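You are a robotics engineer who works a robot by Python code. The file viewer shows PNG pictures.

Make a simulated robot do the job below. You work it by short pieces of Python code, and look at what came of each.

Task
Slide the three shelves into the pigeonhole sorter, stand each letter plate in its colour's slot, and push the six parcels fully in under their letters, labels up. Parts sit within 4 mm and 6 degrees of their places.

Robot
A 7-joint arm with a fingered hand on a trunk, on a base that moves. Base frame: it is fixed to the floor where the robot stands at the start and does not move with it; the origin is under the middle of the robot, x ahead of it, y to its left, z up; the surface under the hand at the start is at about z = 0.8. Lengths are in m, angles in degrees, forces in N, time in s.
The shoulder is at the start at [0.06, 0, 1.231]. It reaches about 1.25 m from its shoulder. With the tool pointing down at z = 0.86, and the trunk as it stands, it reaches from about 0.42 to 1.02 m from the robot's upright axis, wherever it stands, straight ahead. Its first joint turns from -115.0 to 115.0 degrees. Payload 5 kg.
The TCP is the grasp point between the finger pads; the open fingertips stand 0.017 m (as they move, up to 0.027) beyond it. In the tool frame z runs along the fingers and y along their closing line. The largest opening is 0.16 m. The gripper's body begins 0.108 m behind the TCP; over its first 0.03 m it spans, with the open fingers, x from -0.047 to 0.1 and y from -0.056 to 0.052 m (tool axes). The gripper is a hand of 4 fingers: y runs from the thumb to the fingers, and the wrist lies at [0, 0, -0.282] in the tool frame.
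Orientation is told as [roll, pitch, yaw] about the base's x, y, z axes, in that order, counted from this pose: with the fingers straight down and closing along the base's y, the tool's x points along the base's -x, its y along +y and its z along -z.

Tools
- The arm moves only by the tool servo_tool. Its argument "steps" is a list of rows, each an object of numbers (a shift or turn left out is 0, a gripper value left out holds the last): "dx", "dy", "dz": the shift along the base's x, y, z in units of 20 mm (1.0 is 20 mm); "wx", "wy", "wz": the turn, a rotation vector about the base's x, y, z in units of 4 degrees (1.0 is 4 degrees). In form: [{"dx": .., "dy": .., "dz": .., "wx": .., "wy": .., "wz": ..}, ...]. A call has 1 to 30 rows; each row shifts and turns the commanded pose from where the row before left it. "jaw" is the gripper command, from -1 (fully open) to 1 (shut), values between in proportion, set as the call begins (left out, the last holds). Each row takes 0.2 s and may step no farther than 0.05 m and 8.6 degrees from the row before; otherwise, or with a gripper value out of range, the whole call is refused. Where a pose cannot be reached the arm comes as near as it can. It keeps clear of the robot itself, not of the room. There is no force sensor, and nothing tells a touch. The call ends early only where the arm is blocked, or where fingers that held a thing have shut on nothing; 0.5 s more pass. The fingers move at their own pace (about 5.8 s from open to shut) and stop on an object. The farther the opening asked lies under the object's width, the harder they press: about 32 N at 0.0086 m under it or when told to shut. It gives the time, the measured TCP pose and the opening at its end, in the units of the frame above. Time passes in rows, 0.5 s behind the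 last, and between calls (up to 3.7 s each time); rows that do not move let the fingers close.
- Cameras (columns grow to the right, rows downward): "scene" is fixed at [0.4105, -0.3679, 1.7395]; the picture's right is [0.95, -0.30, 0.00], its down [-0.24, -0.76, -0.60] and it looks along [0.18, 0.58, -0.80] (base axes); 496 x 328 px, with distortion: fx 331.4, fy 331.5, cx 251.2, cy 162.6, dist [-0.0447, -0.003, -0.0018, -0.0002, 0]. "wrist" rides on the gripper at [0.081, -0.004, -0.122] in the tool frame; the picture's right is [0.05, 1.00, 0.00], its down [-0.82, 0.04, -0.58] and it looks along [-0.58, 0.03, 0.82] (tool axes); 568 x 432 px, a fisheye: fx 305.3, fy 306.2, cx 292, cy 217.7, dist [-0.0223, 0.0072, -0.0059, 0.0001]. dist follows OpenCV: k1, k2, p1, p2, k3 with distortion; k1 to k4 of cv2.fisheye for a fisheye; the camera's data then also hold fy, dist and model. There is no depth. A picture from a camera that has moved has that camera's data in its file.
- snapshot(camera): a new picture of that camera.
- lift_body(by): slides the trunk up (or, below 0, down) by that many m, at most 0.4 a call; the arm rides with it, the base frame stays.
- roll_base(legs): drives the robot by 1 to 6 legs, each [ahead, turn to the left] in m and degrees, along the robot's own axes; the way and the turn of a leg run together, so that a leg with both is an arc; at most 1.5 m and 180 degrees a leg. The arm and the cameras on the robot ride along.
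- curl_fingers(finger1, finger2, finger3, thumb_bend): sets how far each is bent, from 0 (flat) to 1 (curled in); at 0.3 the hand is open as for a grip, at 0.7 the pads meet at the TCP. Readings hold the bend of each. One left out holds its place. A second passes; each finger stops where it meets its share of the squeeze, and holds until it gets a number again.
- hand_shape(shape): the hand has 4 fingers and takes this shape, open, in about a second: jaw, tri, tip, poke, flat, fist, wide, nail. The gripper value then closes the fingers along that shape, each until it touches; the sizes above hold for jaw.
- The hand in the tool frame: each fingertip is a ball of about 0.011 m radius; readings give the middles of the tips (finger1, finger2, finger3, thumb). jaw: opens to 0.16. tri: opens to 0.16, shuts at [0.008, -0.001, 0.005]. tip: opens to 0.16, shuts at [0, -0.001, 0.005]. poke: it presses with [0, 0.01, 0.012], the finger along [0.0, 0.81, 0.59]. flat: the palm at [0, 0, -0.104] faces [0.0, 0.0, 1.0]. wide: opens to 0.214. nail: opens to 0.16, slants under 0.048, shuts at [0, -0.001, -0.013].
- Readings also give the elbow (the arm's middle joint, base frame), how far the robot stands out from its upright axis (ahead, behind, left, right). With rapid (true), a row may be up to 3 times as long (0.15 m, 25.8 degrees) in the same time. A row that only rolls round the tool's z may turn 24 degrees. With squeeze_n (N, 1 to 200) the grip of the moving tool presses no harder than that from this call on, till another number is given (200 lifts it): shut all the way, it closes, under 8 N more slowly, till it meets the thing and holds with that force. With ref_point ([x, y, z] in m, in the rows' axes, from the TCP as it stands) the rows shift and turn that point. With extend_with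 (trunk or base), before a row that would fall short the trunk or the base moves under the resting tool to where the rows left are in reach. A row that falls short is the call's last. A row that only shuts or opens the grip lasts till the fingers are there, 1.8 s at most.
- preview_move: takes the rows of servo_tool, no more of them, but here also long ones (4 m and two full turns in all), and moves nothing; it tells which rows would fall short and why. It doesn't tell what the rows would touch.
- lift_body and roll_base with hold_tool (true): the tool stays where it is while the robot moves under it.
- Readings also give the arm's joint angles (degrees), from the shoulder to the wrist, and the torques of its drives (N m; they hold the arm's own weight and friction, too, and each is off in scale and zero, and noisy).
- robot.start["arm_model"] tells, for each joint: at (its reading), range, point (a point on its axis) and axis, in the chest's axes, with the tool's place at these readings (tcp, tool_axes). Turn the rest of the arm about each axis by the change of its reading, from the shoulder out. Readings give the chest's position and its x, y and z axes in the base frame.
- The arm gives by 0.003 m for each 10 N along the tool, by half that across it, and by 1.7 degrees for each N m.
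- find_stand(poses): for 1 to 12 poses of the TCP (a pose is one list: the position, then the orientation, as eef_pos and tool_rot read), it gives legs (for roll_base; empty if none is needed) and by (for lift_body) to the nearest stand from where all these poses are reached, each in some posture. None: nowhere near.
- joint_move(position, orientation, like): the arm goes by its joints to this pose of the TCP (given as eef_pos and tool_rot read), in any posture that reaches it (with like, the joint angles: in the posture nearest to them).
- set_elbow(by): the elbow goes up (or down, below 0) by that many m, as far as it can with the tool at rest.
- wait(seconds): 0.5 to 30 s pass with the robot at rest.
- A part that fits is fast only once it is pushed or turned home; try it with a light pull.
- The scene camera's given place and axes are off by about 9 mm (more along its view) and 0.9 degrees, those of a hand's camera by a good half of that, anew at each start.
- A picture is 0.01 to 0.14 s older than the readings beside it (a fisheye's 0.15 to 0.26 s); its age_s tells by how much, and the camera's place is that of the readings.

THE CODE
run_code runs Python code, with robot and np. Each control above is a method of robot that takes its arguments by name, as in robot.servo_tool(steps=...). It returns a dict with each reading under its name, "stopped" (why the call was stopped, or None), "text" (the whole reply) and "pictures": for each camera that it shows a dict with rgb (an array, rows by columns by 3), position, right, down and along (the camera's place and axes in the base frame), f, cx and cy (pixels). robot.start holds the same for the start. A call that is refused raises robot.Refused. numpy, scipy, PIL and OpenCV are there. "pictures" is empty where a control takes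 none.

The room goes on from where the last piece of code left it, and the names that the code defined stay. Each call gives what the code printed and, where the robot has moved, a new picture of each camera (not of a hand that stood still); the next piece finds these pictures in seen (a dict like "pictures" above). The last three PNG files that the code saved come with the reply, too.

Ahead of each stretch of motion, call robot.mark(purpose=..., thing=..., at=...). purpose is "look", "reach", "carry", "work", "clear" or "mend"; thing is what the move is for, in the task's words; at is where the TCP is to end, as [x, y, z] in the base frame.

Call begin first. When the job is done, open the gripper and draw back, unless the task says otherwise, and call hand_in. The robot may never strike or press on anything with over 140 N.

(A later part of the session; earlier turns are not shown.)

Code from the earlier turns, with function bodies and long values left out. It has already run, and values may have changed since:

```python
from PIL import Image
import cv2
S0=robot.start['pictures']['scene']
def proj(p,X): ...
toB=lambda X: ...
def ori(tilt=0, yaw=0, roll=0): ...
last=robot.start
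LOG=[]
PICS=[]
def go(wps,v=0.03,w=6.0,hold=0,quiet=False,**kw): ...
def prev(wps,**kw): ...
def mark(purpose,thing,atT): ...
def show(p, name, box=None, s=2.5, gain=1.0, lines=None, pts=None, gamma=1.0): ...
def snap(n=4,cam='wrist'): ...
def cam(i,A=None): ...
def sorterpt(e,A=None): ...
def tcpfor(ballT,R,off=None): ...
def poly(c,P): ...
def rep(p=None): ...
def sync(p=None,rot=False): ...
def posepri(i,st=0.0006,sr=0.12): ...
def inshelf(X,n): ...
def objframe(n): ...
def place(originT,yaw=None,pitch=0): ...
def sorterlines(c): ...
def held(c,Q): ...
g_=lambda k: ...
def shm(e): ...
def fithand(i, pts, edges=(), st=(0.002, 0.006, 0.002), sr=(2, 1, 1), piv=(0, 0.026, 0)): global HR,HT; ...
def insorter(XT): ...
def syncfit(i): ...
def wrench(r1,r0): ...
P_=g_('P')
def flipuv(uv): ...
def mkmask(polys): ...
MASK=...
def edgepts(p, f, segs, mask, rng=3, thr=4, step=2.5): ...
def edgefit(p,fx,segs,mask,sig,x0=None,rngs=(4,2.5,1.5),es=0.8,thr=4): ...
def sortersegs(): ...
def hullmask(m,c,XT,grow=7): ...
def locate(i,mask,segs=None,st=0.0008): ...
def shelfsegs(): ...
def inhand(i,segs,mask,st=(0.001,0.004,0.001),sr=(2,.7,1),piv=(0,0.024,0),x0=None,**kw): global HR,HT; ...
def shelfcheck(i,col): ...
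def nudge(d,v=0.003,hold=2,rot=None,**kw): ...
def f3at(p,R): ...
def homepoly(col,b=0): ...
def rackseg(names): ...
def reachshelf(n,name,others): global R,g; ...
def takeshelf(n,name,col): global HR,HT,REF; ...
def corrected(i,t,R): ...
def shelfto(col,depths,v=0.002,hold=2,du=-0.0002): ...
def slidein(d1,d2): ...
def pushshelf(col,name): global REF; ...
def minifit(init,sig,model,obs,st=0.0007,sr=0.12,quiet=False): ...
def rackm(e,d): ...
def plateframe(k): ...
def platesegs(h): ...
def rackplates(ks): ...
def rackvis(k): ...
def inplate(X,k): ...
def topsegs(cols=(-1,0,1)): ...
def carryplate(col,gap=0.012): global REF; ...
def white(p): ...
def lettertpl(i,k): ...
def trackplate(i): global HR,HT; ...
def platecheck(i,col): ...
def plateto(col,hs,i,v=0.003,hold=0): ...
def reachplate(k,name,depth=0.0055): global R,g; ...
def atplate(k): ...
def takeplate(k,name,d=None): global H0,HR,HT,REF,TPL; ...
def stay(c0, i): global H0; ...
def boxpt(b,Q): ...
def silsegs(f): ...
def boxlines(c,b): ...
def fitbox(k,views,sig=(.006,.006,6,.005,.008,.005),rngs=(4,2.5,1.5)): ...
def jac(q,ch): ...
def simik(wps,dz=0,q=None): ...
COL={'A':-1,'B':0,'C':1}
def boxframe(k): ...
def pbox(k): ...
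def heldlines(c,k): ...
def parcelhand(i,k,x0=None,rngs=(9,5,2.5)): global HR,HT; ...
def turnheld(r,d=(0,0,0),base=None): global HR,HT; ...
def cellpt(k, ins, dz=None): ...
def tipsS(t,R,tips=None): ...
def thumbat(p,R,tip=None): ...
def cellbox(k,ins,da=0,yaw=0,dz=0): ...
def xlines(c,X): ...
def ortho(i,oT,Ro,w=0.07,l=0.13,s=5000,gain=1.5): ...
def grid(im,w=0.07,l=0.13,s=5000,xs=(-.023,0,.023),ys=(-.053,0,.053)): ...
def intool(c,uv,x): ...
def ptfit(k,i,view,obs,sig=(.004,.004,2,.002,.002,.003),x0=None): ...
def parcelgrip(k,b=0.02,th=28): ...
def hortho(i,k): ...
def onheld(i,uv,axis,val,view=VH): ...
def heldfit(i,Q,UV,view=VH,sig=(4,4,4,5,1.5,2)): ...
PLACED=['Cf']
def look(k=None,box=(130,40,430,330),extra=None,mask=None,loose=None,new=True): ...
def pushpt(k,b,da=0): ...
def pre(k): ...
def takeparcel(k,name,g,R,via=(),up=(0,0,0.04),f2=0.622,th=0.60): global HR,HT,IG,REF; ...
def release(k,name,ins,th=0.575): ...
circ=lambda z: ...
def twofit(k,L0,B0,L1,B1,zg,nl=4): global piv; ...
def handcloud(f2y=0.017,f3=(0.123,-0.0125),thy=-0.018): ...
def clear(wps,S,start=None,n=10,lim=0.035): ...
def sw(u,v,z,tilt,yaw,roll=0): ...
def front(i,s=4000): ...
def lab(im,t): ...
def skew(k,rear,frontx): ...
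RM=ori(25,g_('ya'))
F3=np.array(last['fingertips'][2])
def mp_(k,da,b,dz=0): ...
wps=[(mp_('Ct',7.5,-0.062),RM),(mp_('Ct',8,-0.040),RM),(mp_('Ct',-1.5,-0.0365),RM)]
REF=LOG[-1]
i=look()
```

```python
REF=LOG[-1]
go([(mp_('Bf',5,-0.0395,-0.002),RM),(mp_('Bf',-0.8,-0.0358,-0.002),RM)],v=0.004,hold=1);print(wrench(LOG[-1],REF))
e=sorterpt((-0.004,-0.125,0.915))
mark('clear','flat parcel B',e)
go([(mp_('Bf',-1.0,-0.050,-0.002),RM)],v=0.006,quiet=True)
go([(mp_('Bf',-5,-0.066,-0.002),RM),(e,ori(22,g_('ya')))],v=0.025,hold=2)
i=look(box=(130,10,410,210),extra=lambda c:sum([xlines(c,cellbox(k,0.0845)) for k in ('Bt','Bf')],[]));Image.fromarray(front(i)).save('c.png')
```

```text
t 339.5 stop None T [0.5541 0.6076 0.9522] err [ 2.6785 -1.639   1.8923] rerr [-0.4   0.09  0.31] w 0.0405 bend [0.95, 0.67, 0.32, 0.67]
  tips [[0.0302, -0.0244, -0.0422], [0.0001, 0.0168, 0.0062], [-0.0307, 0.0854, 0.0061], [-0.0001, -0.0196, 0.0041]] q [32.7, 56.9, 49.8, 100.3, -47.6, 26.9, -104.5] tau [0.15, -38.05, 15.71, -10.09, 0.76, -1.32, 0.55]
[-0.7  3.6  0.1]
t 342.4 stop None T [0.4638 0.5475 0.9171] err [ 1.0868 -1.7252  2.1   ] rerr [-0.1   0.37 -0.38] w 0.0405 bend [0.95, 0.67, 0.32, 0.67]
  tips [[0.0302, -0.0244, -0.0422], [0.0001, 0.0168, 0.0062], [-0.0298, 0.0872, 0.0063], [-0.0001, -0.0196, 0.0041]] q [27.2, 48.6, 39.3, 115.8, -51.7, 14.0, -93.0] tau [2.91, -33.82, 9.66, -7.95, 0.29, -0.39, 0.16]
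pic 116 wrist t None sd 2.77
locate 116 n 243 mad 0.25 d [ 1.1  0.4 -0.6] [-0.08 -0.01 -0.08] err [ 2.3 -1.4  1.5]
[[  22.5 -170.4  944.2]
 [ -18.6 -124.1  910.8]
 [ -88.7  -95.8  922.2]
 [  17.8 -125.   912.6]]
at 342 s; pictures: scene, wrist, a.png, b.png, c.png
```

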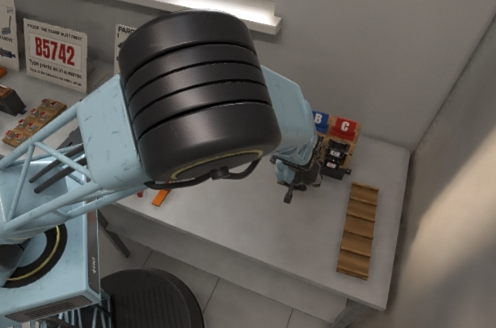

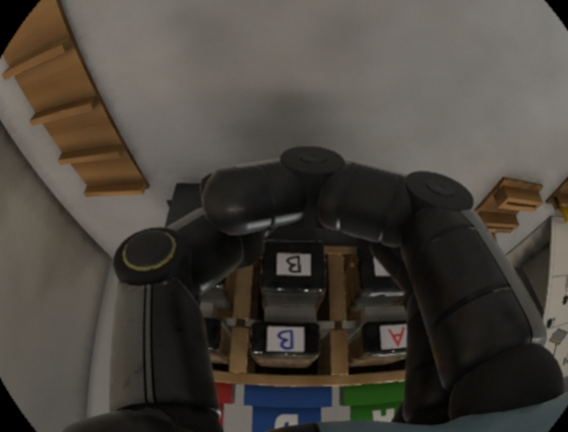

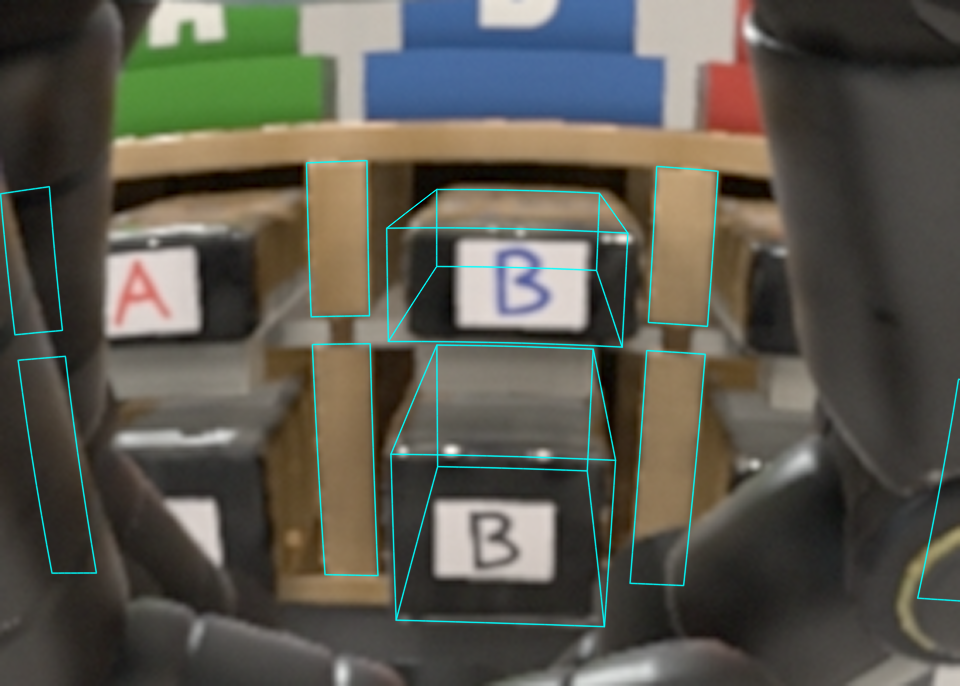

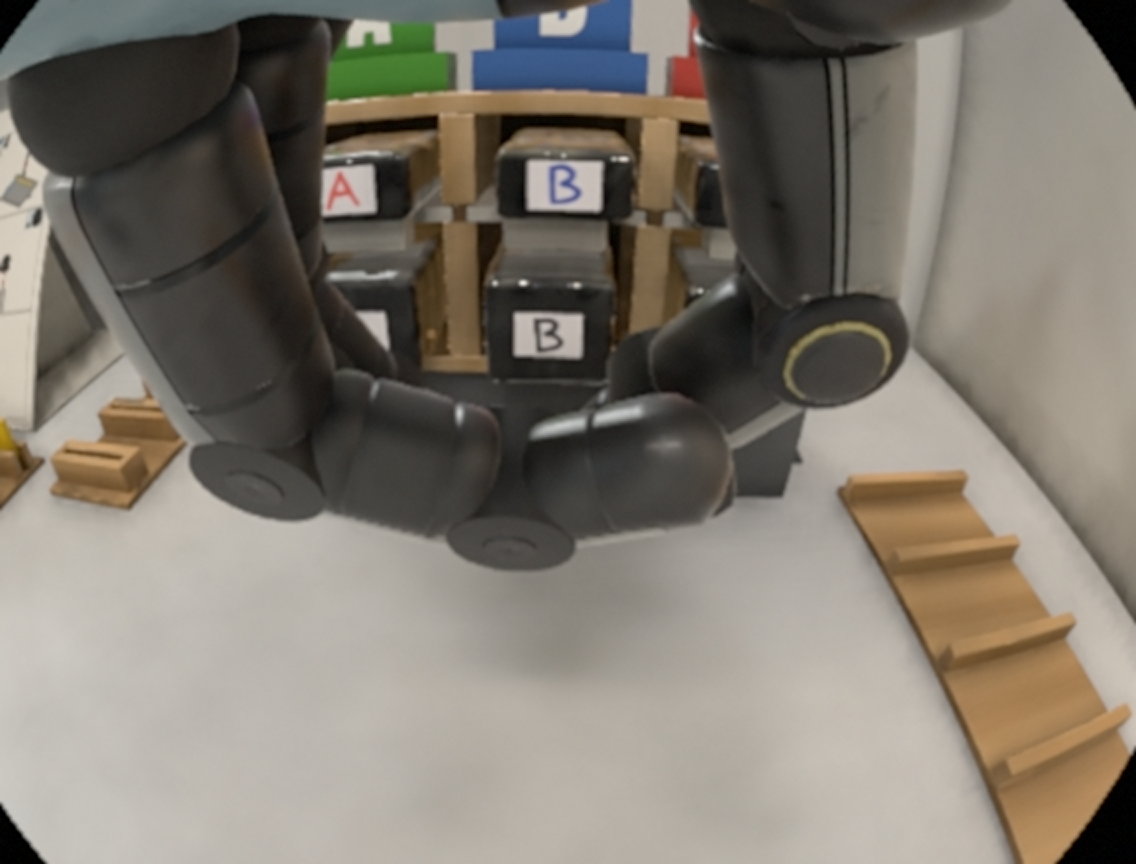

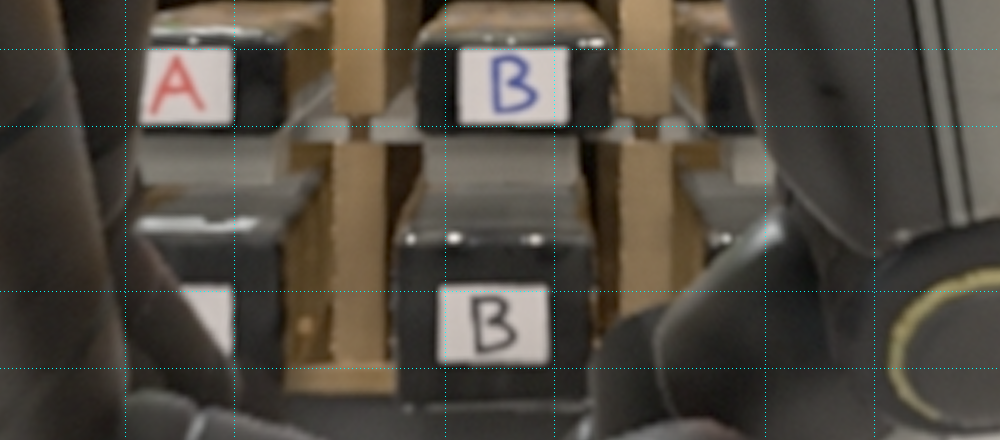

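```python
mark('mend','flat parcel B',mp_('Bf',-4,-0.0358))
wps=[(mp_('Bf',-4,-0.068,-0.003),RM),(mp_('Bf',1,-0.056,-0.002),RM)]
clear(wps,handcloud(0.016,(0.086,0.006),-0.019))
go(wps,v=0.025);REF=LOG[-1]
go([(mp_('Bf',1,-0.0358,-0.002),RM),(mp_('Bf',-4,-0.0358,-0.002),RM)],v=0.004,hold=1);print(wrench(LOG[-1],REF))
e=sorterpt((-0.004,-0.125,0.945))
mark('clear','flat parcel B',e)
go([(mp_('Bf',-5.0,-0.041,-0.002),RM),(mp_('Bf',-5.0,-0.050,-0.002),RM)],v=0.006,quiet=True)
go([(mp_('Bf',-9,-0.066,-0.002),RM),(e,ori(22,g_('ya')))],v=0.025,hold=2)
i=look(box=(170,70,370,230),extra=lambda c:sum([xlines(c,cellbox(k,0.0845)) for k in ('Bt','Bf')],[]));Image.fromarray(front(i)).save('c.png')
```

```text
0 [0.548 0.577 0.949] {'parcels': (27, 'f3', 1.0)}
1 [0.553 0.589 0.95 ] {'parcels': (15, 'f3', 1.0)}
t 344.1 stop None T [0.5561 0.5876 0.9521] err [ 2.7488 -1.3757  1.7923] rerr [-0.5   0.18 -0.14] w 0.0405 bend [0.95, 0.67, 0.32, 0.67]
  tips [[0.0302, -0.0244, -0.0422], [0.0001, 0.0168, 0.0062], [-0.0298, 0.0872, 0.0063], [-0.0001, -0.0196, 0.0041]] q [34.9, 56.5, 50.4, 102.3, -48.6, 26.4, -104.1] tau [2.19, -38.6, 13.45, -8.64, 0.24, -0.55, 0.2]
t 346.0 stop None T [0.5517 0.6069 0.9545] err [ 3.4712 -2.3191  4.1923] rerr [-0.5   0.08  0.61] w 0.0405 bend [0.95, 0.67, 0.32, 0.67]
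  tips [[0.0302, -0.0244, -0.0422], [0.0001, 0.0168, 0.0062], [-0.0299, 0.0863, 0.0065], [-0.0001, -0.0196, 0.0041]] q [32.9, 56.9, 50.2, 100.7, -48.5, 27.0, -103.7] tau [0.79, -38.08, 15.94, -9.43, 0.72, -1.63, 0.49]
[-0.8  3.9  0.8]
t 348.8 stop None T [0.4647 0.547  0.9481] err [ 1.9702 -2.1606  3.1   ] rerr [-0.    0.28 -0.12] w 0.0405 bend [0.95, 0.67, 0.32, 0.67]
  tips [[0.0302, -0.0244, -0.0422], [0.0001, 0.0168, 0.0062], [-0.0304, 0.0861, 0.0058], [-0.0001, -0.0196, 0.0041]] q [30.7, 47.2, 44.3, 116.0, -50.7, 17.6, -94.1] tau [2.81, -33.88, 10.2, -8.55, 0.27, -0.41, 0.11]
pic 117 wrist t None sd 2.21
locate 117 n 165 mad 0.25 d [ 0.3  0.3 -0.5] [ 0.01 -0.16  0.08] err [ 2.6 -1.2  2.2]
[[  23.1 -170.1  974.8]
 [ -18.2 -124.   941.5]
 [ -87.5  -95.9  953.5]
 [  18.2 -124.6  943.4]]
at 349 s; pictures: scene, wrist, a.png, b.png, c.png
```

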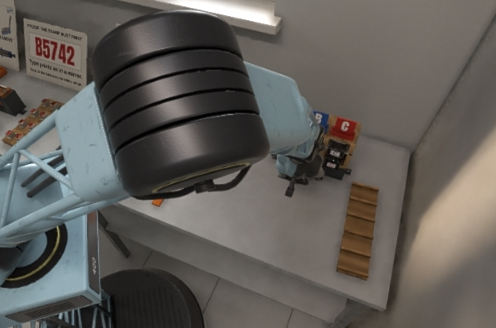

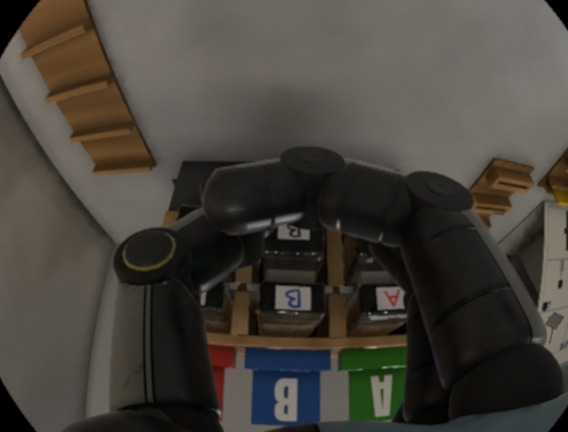

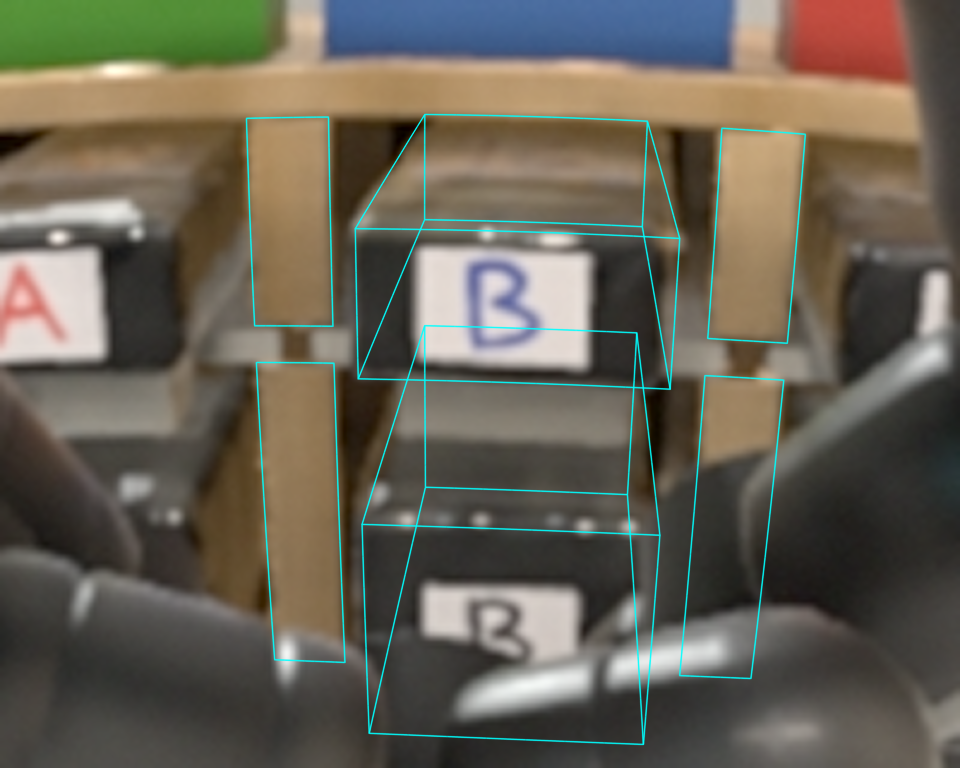

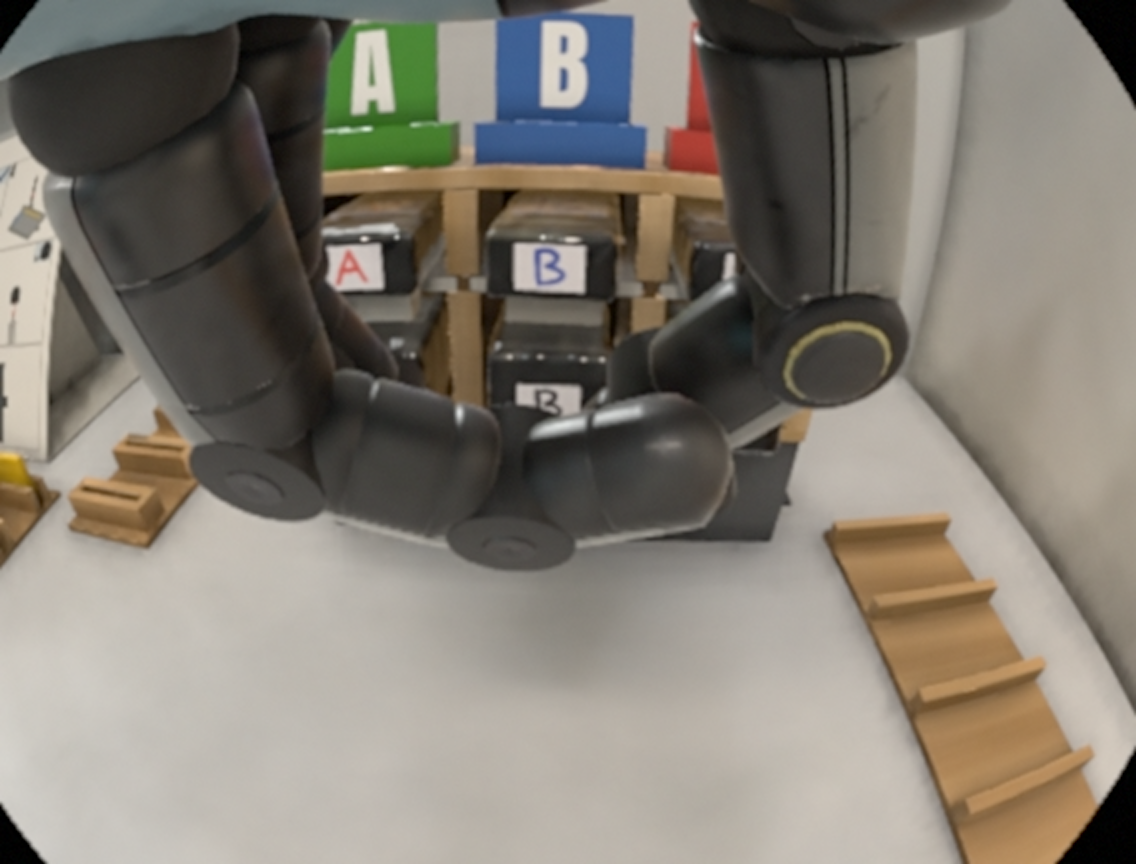

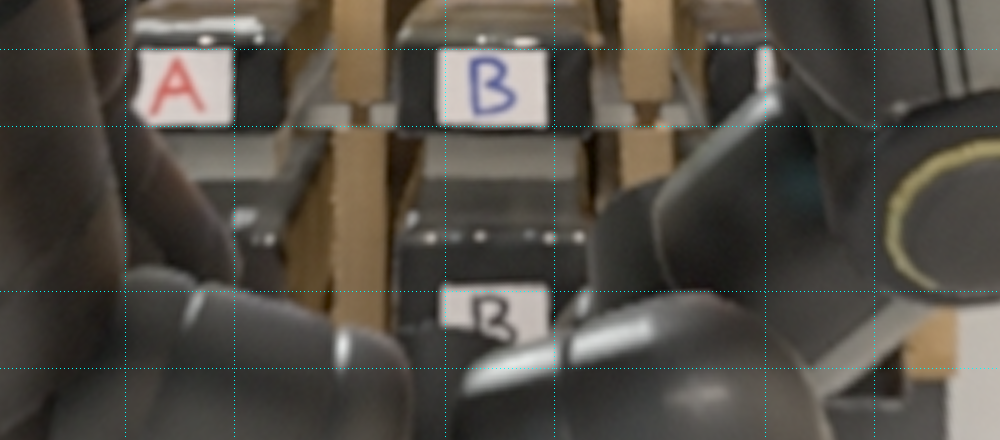

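```python
ims=[]
for j,k,hw in ((114,'Ct',55),(115,'Cf',55),(113,'Ct',75),(112,'At',45),(109,'Af',70),(116,'At',55)):
    c=cam(j);X=cellbox(k,0.0845);uv=np.array([567,431])-proj(c,toB(X)).mean(0)
    uv=np.clip(uv,hw,np.array([567,431])-hw)
    show(PICS[j],'a.png',(uv[0]-hw,uv[1]-hw,uv[0]+hw,uv[1]+hw),520/(2*hw),gain=1.7,gamma=0.65,lines=xlines(c,X))
    ims.append(cv2.resize(np.array(Image.open('a.png')),(520,520)))
Image.fromarray(np.vstack([np.hstack(ims[:3]),np.hstack(ims[3:])])).save('a.png')
```

```text
at 349 s; pictures: a.png
```

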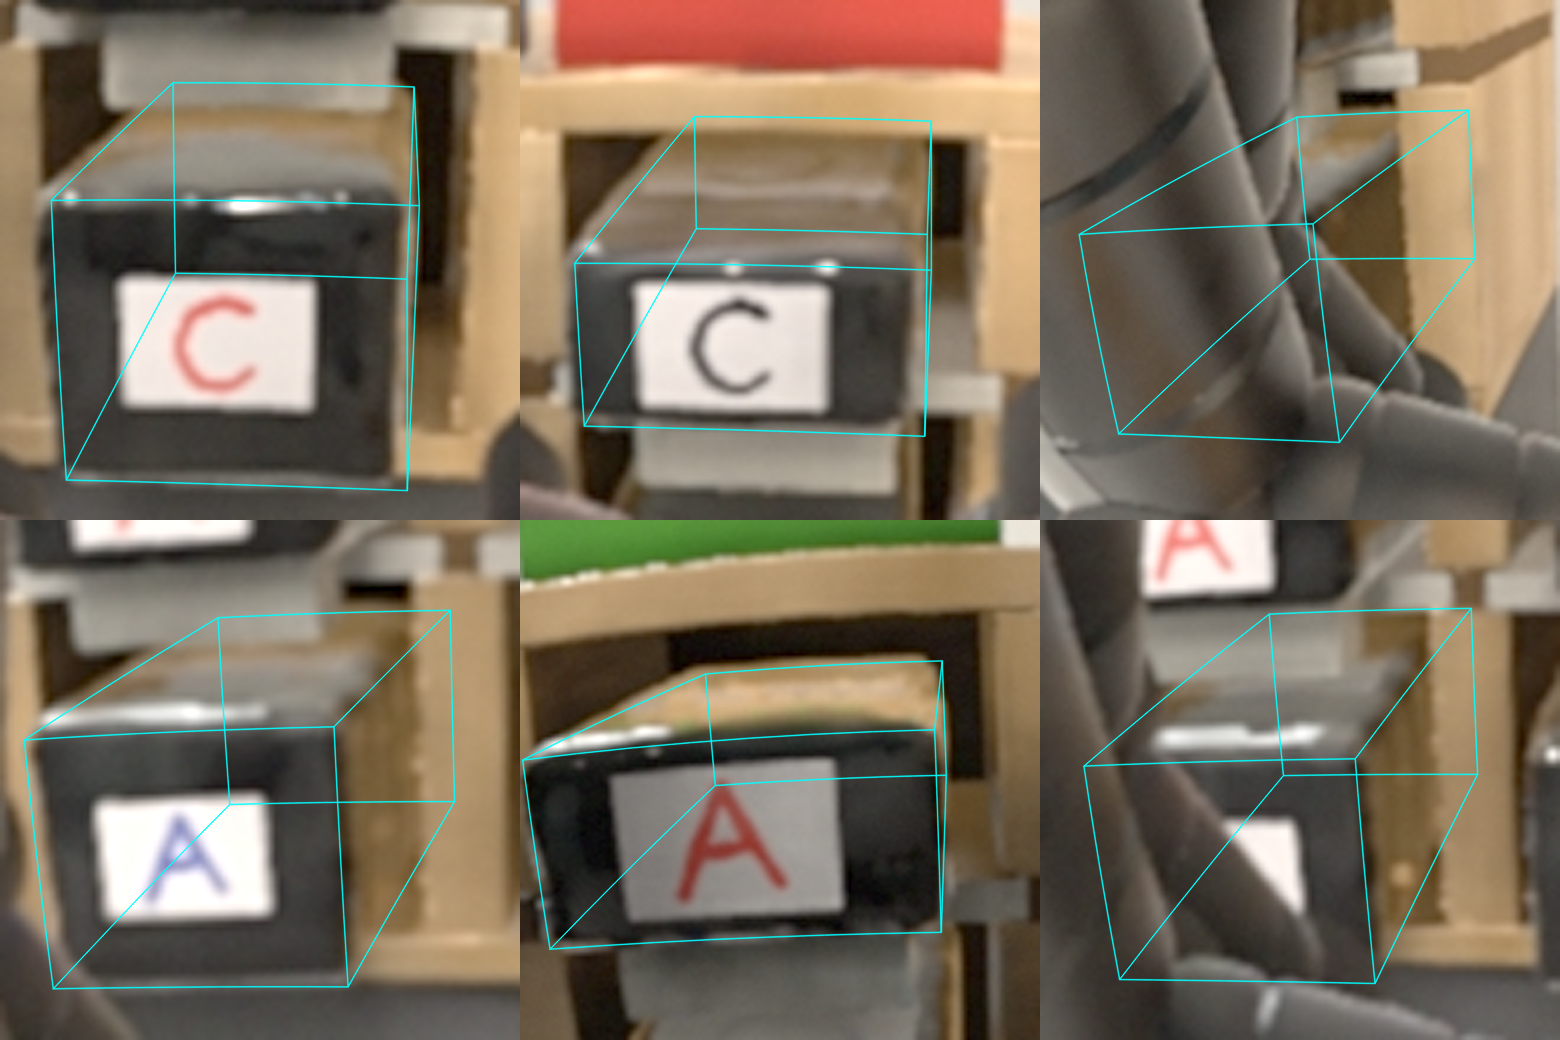

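```python
e=np.array([0.36,0.49,1.04]);Re=ori(15,-25)
prev([(e,Re)])
mark('clear','pigeonhole sorter',e)
go([(e,Re)],v=0.015,hold=4,jaw=-1)
p=snap(6);i=len(PICS)-1;posepri(i);show(p,'b.png',None,2,gain=1.4,gamma=0.75)
p=snap(8,'scene');show(p,'a.png',None,2.5,gain=1.3,gamma=0.8)
show(S0,'c.png',None,2.5,gain=1.3,gamma=0.8)
```

```text
every row is in reach
fingertips at the last pose, as now bent (base frame): [[0.566, 0.106, 1.076], [0.586, 0.159, 1.037], [0.583, 0.235, 1.045], [0.601, 0.128, 1.039]]
t 352.1 stop None T [0.362  0.491  1.0436] err [1.9952 0.9862 3.6   ] rerr [-0.15  0.39 -0.42] w 0.1598 bend [0.02, 0.3, 0.01, 0.3]
  tips [[0.0305, 0.1245, -0.0144], [-0.0003, 0.0917, 0.0058], [-0.0301, 0.1246, -0.0155], [0.0004, -0.0931, 0.0044]] q [21.2, 24.2, 40.2, 129.5, -37.3, 20.8, -66.5] tau [2.16, -23.6, 5.35, -10.76, 0.08, -0.21, 0.1]
pic 118 wrist t None sd 2.1
pic 119 scene t None sd 0.71
at 352 s; pictures: scene, wrist, b.png, a.png, c.png
```

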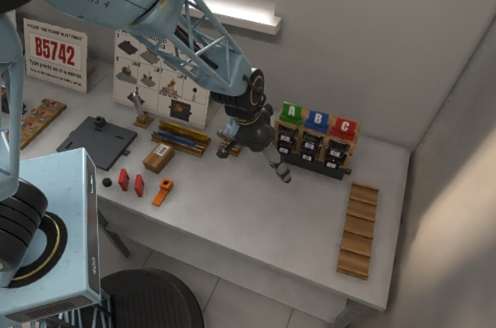

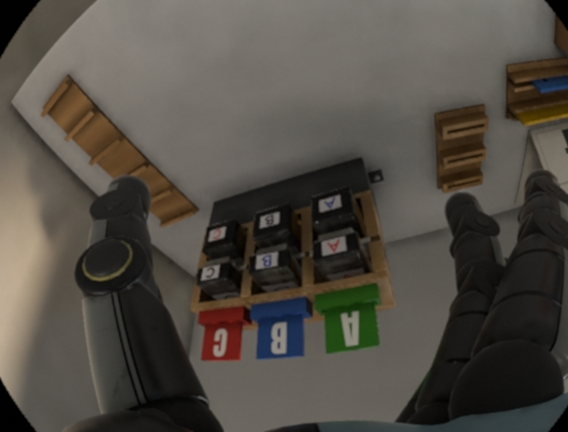

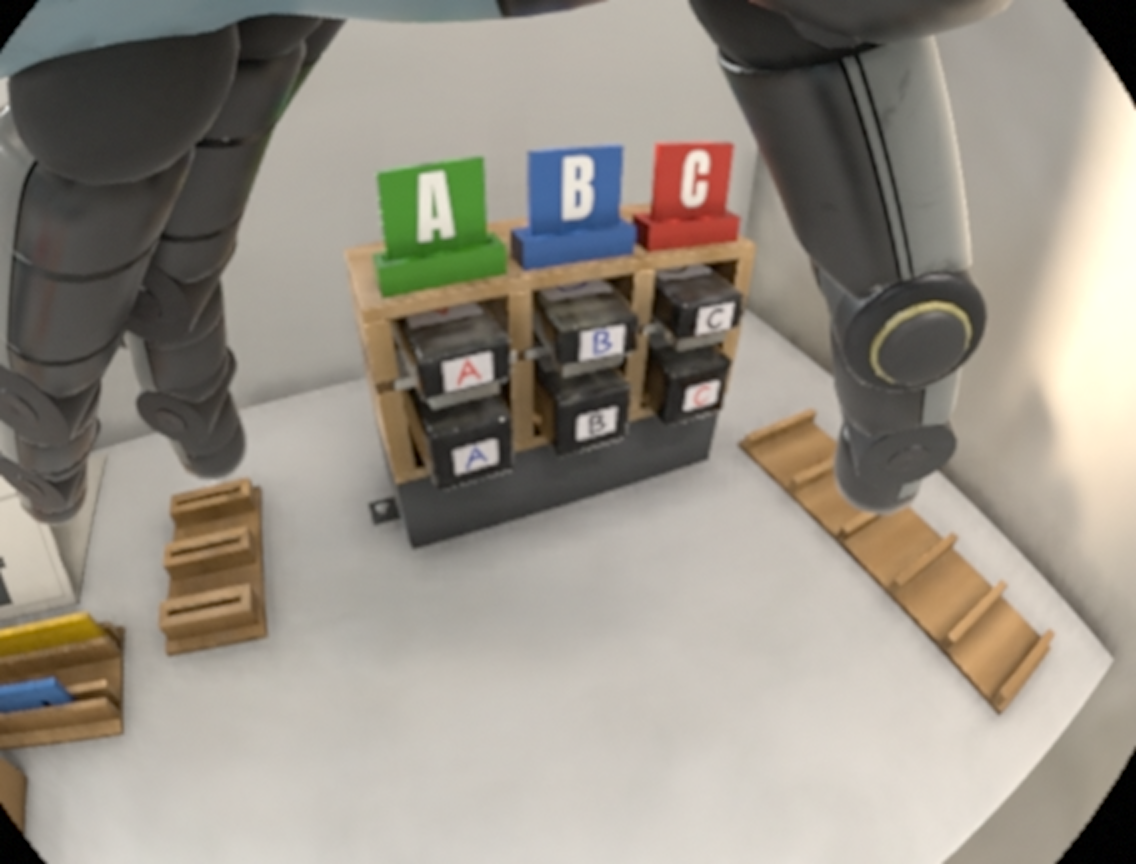

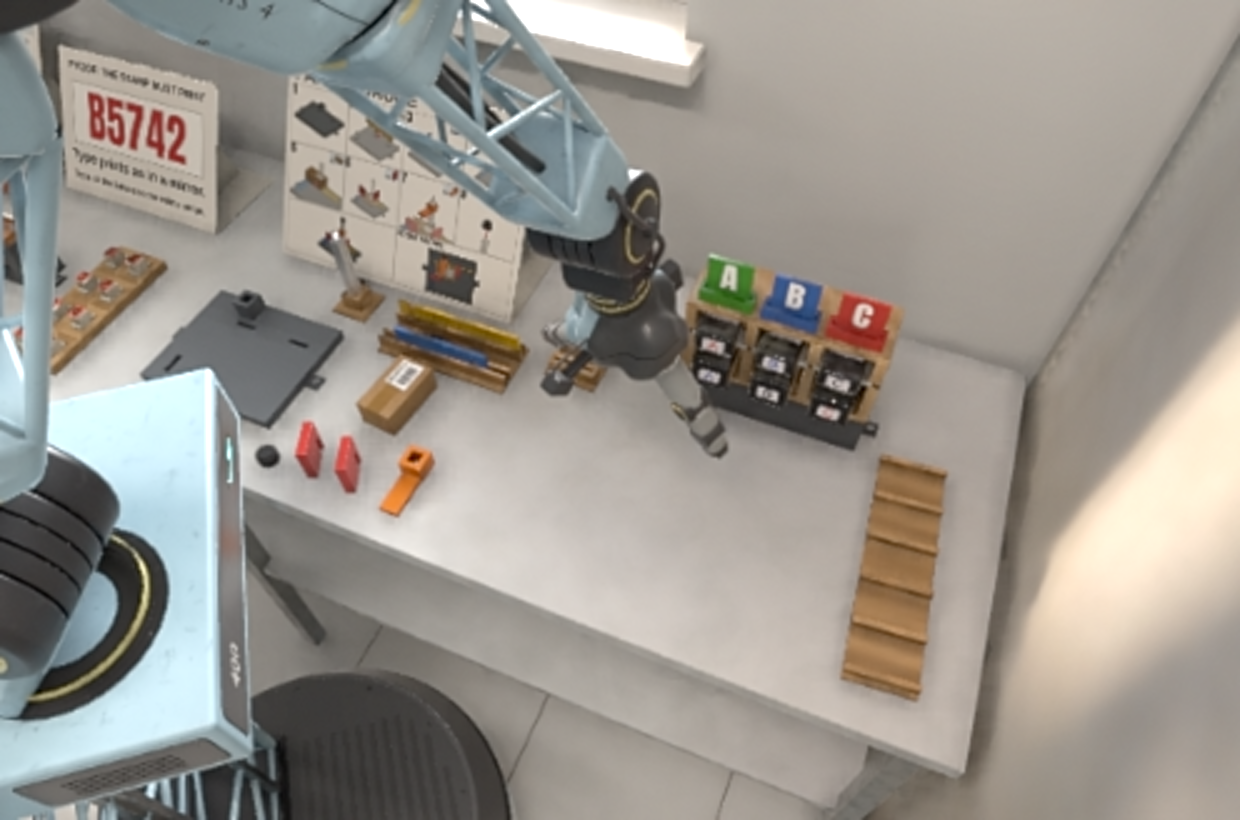

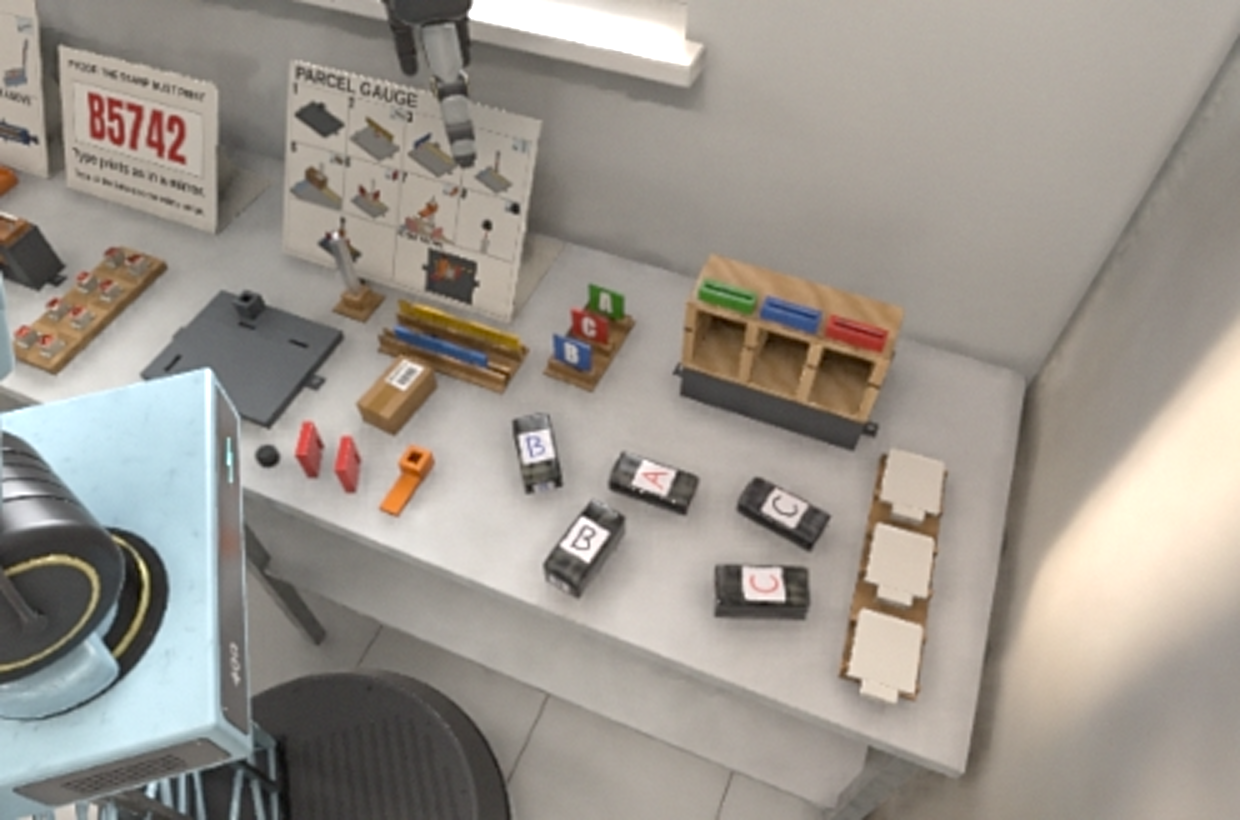

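```python
m=np.zeros_like(MASK);m[150:370,170:420]=1
for q in PLACED: m=hullmask(m,cam(118),cellbox(q,0.085),7)
locate(118,m)
Image.fromarray(front(118,5000)).save('a.png')
```

```text
locate 118 n 127 mad 0.08 d [-0.7 -0.3  0.2] [ 0.04 -0.01  0.03] err [ 1.2 -0.3  4.2]
at 352 s; pictures: a.png
```

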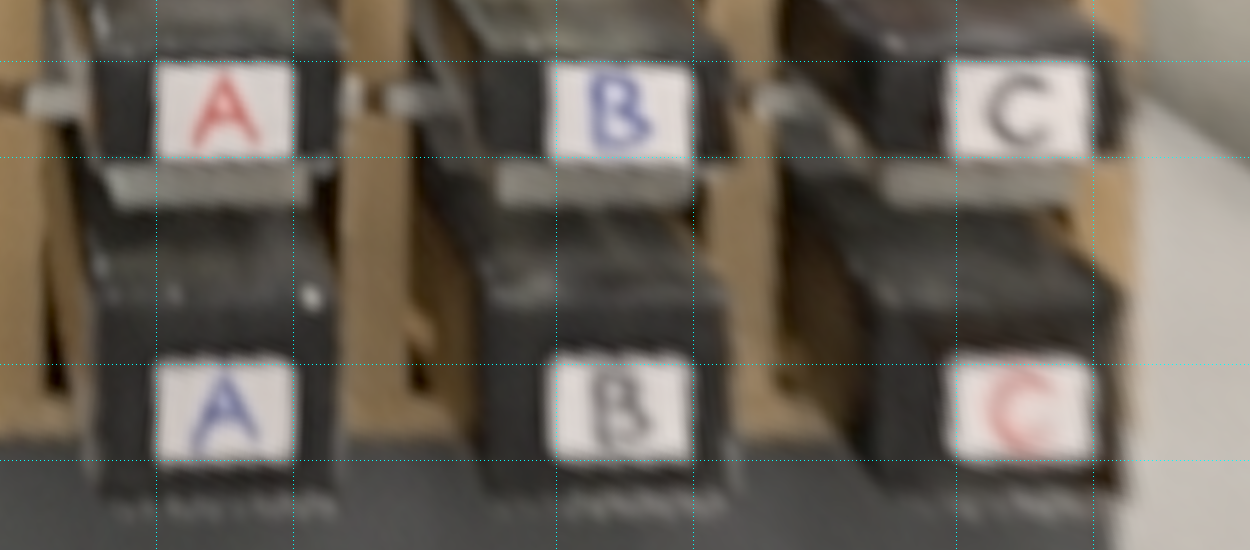

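Request:
hand_in()

```text
Handed in.
```

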